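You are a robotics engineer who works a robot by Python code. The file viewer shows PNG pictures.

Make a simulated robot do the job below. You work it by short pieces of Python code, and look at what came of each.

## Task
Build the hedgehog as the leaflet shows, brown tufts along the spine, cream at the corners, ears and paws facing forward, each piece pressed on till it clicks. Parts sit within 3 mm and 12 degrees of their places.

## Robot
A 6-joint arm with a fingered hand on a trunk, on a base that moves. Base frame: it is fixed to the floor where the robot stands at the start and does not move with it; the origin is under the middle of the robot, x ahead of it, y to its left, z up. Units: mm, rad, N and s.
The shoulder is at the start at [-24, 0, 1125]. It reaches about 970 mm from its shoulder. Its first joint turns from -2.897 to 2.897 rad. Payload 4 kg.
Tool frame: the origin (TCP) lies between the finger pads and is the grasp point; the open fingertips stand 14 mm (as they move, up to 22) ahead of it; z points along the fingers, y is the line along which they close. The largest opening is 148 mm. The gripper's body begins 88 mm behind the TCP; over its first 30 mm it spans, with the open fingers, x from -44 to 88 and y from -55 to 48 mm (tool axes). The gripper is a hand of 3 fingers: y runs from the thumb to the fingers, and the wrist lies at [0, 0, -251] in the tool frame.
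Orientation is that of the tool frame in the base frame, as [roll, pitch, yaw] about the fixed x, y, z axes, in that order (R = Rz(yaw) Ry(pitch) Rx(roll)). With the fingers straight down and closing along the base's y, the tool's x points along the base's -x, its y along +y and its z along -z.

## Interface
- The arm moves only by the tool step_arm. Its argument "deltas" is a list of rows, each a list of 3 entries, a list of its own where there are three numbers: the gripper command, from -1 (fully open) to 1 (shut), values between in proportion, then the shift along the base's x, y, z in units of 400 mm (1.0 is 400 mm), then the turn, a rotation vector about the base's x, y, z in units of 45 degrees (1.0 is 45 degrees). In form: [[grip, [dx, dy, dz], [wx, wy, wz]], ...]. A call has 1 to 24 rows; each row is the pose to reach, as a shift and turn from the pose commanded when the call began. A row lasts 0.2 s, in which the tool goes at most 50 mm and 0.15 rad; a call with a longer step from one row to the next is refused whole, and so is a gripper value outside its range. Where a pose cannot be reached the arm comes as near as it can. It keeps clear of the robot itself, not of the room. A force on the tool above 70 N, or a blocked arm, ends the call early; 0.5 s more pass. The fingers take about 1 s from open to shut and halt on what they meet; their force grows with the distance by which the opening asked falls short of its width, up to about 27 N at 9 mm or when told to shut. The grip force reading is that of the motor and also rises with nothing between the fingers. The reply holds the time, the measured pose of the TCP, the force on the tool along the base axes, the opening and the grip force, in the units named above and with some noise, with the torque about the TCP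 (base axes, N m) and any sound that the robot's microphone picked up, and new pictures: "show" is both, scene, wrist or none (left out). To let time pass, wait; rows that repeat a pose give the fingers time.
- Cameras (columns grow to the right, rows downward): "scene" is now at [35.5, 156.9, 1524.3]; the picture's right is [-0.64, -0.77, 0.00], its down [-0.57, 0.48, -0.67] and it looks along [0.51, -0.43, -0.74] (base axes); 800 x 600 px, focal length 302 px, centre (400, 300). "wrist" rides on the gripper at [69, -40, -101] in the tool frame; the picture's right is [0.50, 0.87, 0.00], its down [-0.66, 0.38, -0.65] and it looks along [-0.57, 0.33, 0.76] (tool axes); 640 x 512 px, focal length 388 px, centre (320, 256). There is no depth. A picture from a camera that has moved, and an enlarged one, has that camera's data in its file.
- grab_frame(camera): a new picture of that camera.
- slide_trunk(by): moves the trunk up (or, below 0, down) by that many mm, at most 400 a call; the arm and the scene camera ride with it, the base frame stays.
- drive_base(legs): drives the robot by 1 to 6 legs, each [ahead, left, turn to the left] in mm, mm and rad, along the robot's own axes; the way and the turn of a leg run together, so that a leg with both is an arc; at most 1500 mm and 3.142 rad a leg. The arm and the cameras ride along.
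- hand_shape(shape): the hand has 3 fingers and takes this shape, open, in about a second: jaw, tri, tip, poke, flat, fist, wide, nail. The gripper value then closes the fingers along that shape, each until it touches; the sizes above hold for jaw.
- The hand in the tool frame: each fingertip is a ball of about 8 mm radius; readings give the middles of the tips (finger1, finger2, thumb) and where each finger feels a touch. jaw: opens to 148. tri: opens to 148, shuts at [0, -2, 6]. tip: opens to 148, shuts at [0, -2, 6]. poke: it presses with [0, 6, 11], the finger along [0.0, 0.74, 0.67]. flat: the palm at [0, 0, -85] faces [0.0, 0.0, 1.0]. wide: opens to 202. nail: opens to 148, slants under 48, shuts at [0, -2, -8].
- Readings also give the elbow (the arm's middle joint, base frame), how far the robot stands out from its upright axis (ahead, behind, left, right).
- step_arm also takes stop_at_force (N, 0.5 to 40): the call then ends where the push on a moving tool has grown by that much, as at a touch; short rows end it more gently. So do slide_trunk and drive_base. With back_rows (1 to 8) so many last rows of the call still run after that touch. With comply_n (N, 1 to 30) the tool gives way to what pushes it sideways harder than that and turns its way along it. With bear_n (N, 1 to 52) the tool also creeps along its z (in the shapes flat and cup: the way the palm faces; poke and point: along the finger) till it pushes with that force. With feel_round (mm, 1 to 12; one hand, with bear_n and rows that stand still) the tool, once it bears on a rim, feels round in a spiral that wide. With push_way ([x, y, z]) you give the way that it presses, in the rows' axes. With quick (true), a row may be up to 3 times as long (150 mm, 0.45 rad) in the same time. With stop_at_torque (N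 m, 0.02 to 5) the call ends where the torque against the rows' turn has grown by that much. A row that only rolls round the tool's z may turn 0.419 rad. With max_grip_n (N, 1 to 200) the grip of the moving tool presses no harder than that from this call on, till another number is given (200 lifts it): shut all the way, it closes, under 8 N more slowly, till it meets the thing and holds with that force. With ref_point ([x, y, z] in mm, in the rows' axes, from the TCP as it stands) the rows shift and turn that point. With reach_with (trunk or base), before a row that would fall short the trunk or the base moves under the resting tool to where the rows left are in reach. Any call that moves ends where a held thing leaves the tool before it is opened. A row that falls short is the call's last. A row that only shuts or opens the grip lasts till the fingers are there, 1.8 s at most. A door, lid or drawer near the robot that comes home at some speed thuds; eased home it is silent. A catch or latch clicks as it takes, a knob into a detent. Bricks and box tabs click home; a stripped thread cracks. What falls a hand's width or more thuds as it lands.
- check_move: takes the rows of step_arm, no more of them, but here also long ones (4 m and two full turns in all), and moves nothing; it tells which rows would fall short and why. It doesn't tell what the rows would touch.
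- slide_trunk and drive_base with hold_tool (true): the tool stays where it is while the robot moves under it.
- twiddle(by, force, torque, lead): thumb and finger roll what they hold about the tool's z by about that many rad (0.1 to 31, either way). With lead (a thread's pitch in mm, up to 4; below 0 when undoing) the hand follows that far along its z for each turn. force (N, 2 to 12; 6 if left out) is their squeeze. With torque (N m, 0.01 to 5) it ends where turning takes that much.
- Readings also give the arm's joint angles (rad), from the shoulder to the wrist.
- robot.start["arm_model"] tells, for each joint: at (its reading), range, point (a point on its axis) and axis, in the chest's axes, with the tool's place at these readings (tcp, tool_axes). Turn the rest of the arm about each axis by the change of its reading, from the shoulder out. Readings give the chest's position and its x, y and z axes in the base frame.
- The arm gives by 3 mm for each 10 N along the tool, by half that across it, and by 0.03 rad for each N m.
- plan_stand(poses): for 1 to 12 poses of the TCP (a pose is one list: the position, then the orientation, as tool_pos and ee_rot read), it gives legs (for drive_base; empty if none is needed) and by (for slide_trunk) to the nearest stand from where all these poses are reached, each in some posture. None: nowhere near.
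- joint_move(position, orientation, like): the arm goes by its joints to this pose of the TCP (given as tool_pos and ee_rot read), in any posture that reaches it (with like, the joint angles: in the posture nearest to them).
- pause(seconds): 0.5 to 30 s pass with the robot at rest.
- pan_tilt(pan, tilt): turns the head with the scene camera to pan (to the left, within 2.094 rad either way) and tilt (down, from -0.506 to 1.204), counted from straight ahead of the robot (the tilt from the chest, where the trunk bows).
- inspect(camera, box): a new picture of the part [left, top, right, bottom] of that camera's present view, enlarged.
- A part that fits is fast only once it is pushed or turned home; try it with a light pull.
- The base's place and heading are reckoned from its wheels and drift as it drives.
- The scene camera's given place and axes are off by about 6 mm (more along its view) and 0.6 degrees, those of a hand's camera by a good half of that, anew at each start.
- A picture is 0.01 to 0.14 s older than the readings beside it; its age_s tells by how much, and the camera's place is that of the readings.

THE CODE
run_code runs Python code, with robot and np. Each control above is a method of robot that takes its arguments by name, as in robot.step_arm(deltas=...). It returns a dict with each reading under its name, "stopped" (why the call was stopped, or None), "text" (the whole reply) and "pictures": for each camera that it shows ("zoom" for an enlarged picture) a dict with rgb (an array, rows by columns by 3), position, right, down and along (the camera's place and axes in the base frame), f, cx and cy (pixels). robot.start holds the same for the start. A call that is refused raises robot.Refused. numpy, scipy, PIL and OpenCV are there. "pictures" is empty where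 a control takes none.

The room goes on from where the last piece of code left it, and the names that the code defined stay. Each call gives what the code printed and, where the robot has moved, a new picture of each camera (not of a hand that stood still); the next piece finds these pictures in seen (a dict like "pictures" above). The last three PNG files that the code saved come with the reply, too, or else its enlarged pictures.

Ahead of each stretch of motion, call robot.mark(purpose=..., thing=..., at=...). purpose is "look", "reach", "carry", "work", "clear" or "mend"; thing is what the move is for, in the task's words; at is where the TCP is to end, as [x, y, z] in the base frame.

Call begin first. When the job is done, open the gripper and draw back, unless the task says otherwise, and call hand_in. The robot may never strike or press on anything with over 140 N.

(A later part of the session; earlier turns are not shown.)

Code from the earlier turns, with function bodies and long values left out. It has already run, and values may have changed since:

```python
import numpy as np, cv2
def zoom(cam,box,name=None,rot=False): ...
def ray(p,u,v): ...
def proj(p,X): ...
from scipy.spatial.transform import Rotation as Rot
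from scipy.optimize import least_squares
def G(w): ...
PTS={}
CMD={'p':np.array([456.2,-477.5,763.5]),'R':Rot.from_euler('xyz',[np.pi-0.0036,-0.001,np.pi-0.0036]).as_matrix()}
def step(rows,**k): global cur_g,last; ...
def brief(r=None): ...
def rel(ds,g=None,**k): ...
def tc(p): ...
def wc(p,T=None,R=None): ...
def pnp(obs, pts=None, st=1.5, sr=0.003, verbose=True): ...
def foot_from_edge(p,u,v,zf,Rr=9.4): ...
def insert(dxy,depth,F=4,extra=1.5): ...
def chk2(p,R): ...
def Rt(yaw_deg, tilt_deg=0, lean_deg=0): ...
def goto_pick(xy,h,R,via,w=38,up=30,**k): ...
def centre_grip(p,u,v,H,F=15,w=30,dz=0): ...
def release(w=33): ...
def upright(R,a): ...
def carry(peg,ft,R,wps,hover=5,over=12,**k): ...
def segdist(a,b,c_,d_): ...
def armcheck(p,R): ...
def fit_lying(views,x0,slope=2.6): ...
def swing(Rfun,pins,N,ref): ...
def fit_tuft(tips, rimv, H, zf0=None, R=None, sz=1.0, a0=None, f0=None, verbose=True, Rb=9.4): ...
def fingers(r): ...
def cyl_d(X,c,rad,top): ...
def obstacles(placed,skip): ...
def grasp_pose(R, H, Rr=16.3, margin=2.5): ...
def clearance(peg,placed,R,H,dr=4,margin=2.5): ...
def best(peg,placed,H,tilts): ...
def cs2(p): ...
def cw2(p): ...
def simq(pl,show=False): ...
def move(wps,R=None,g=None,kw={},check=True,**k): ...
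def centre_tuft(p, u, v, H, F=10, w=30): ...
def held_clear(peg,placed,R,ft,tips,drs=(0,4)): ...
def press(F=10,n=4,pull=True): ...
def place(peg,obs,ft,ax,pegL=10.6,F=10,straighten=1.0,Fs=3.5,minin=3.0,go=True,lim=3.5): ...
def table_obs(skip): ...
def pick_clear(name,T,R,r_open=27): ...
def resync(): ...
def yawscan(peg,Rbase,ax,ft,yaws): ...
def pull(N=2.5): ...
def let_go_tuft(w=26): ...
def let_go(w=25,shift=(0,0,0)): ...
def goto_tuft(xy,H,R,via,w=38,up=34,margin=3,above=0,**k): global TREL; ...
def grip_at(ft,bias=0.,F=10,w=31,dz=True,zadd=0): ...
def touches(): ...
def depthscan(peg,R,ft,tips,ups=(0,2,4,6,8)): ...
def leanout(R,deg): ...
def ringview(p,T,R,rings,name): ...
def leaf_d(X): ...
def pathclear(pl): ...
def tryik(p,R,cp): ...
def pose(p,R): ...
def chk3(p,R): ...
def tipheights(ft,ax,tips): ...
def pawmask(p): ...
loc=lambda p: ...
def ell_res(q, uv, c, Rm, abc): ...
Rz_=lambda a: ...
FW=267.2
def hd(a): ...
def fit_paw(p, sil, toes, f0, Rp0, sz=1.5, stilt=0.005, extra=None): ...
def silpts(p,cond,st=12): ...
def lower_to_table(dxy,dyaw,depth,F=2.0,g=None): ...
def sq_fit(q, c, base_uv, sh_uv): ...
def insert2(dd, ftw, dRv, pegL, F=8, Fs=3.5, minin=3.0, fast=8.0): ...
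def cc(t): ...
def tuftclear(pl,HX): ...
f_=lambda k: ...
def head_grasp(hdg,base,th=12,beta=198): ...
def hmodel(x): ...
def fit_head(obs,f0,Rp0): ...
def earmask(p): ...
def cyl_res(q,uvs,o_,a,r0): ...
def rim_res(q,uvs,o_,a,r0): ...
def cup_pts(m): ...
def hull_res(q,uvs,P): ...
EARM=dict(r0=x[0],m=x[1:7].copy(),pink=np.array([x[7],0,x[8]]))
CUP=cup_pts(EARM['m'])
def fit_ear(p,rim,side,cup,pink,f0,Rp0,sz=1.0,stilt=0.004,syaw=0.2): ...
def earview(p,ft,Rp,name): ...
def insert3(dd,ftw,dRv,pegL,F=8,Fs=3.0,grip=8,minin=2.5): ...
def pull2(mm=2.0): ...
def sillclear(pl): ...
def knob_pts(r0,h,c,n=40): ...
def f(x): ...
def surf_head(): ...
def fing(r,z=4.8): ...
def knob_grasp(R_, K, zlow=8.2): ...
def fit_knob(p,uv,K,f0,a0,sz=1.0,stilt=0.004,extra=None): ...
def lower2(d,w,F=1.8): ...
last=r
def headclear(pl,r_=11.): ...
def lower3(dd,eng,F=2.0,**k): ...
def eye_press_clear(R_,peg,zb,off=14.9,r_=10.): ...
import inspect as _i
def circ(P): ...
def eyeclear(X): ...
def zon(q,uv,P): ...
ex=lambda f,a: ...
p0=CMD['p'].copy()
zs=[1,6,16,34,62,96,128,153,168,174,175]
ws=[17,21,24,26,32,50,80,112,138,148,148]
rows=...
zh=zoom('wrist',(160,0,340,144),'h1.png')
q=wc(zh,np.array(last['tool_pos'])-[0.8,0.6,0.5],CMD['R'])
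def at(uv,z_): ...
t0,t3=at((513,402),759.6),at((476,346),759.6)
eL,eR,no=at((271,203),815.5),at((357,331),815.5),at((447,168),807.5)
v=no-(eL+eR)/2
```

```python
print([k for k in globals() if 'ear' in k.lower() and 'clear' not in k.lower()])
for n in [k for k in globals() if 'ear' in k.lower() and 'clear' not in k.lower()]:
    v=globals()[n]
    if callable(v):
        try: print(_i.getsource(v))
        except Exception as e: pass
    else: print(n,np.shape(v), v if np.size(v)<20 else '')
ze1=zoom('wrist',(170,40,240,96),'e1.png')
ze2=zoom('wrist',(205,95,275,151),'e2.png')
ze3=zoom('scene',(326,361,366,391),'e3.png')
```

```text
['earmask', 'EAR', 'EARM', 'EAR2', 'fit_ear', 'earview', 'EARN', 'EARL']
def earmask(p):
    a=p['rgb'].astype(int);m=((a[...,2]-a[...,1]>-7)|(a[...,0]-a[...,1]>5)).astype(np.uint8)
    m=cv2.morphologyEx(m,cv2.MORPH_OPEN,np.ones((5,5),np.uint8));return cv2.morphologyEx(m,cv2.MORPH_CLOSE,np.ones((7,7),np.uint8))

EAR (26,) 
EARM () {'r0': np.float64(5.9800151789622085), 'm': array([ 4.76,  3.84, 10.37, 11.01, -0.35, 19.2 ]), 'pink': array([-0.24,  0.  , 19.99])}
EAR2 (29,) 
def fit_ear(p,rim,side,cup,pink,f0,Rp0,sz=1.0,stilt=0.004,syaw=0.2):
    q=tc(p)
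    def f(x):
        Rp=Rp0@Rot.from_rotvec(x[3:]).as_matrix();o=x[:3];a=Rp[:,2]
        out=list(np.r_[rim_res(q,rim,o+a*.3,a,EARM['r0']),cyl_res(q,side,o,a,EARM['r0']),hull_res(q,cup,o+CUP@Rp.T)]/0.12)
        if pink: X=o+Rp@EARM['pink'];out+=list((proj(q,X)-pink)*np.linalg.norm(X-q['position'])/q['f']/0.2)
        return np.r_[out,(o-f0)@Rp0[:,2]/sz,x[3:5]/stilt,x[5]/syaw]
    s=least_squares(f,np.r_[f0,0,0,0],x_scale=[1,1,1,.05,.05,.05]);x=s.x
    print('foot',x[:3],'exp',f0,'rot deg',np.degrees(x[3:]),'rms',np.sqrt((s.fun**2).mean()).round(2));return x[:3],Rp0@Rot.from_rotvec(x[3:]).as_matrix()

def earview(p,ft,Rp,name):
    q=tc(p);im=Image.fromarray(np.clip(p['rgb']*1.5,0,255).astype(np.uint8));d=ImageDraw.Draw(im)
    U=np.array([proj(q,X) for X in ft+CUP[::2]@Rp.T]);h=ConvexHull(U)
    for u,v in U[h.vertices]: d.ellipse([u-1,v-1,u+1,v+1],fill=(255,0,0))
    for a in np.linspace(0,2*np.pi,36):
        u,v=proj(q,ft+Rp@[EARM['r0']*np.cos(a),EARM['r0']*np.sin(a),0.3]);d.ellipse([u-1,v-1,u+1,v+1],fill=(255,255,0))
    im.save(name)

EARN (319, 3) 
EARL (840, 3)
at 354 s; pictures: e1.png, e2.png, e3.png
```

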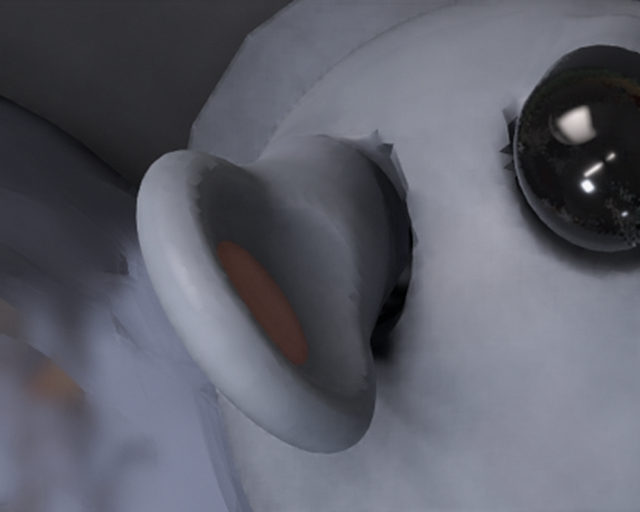

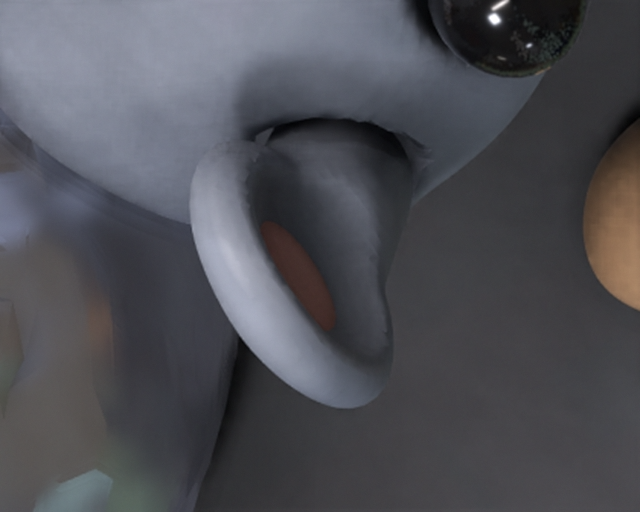

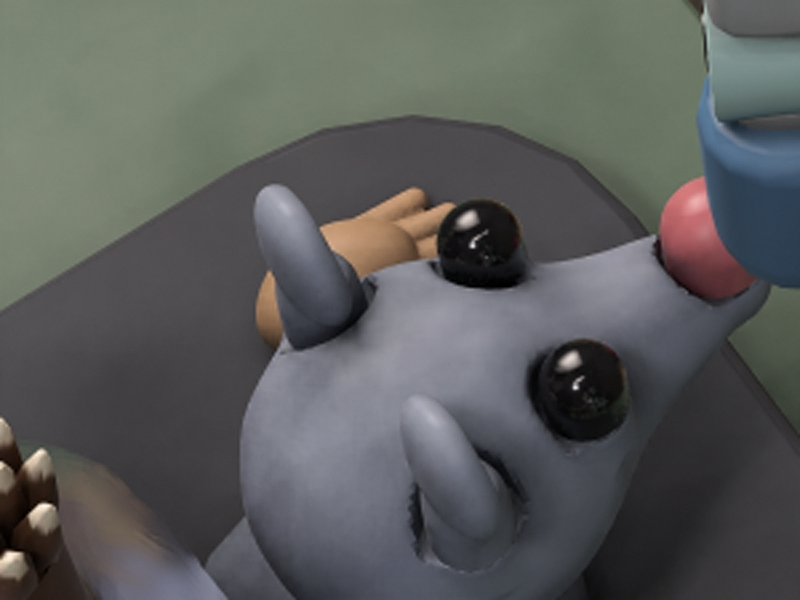

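```python
print(CUP.min(0),CUP.max(0))
Tt=np.array(last['tool_pos'])-[0.8,0.6,0.5]
def fitw(pic,cup,pink,f0):
    q=wc(pic,Tt,CMD['R'])
    def f(x):
        Rp=Rot.from_rotvec([0,0,np.radians(x[3])]).as_matrix();o=x[:3]
        X=o+Rp@EARM['pink']
        return np.r_[hull_res(q,cup,o+CUP@Rp.T)/0.12,(proj(q,X)-pink)*np.linalg.norm(X-q['position'])/q['f']/0.5,(o[2]-f0[2])/0.7]
    s=least_squares(f,np.r_[f0,FW]);print(s.x,'off',s.x[3]-FW,'rms',np.sqrt((s.fun**2).mean()).round(2))
fitw(ze1,[(185,150),(160,157),(143,180),(137,215),(145,270),(165,320),(200,368),(250,418),(295,445),(330,453),(358,443),(373,415)],(262,302),np.r_[PTS['earL'][:2],809.5])
fitw(ze2,[(215,146),(198,165),(190,205),(198,255),(220,305),(255,355),(300,392),(345,408),(375,398),(391,368),(392,335)],(298,276),np.r_[PTS['earR'][:2],809.5])
```

```text
[ -5.11 -10.37   8.19] [ 3.48 10.37 30.21]
[ 603.37 -428.51  810.92  267.31] off 0.10703460098199002 rms 1.08
[ 564.08 -426.72  810.41  268.54] off 1.3421599615772948 rms 0.78
at 354 s; pictures: none, as the robot has not moved
```

Request:
hand_in()

```text
Handed in.
```

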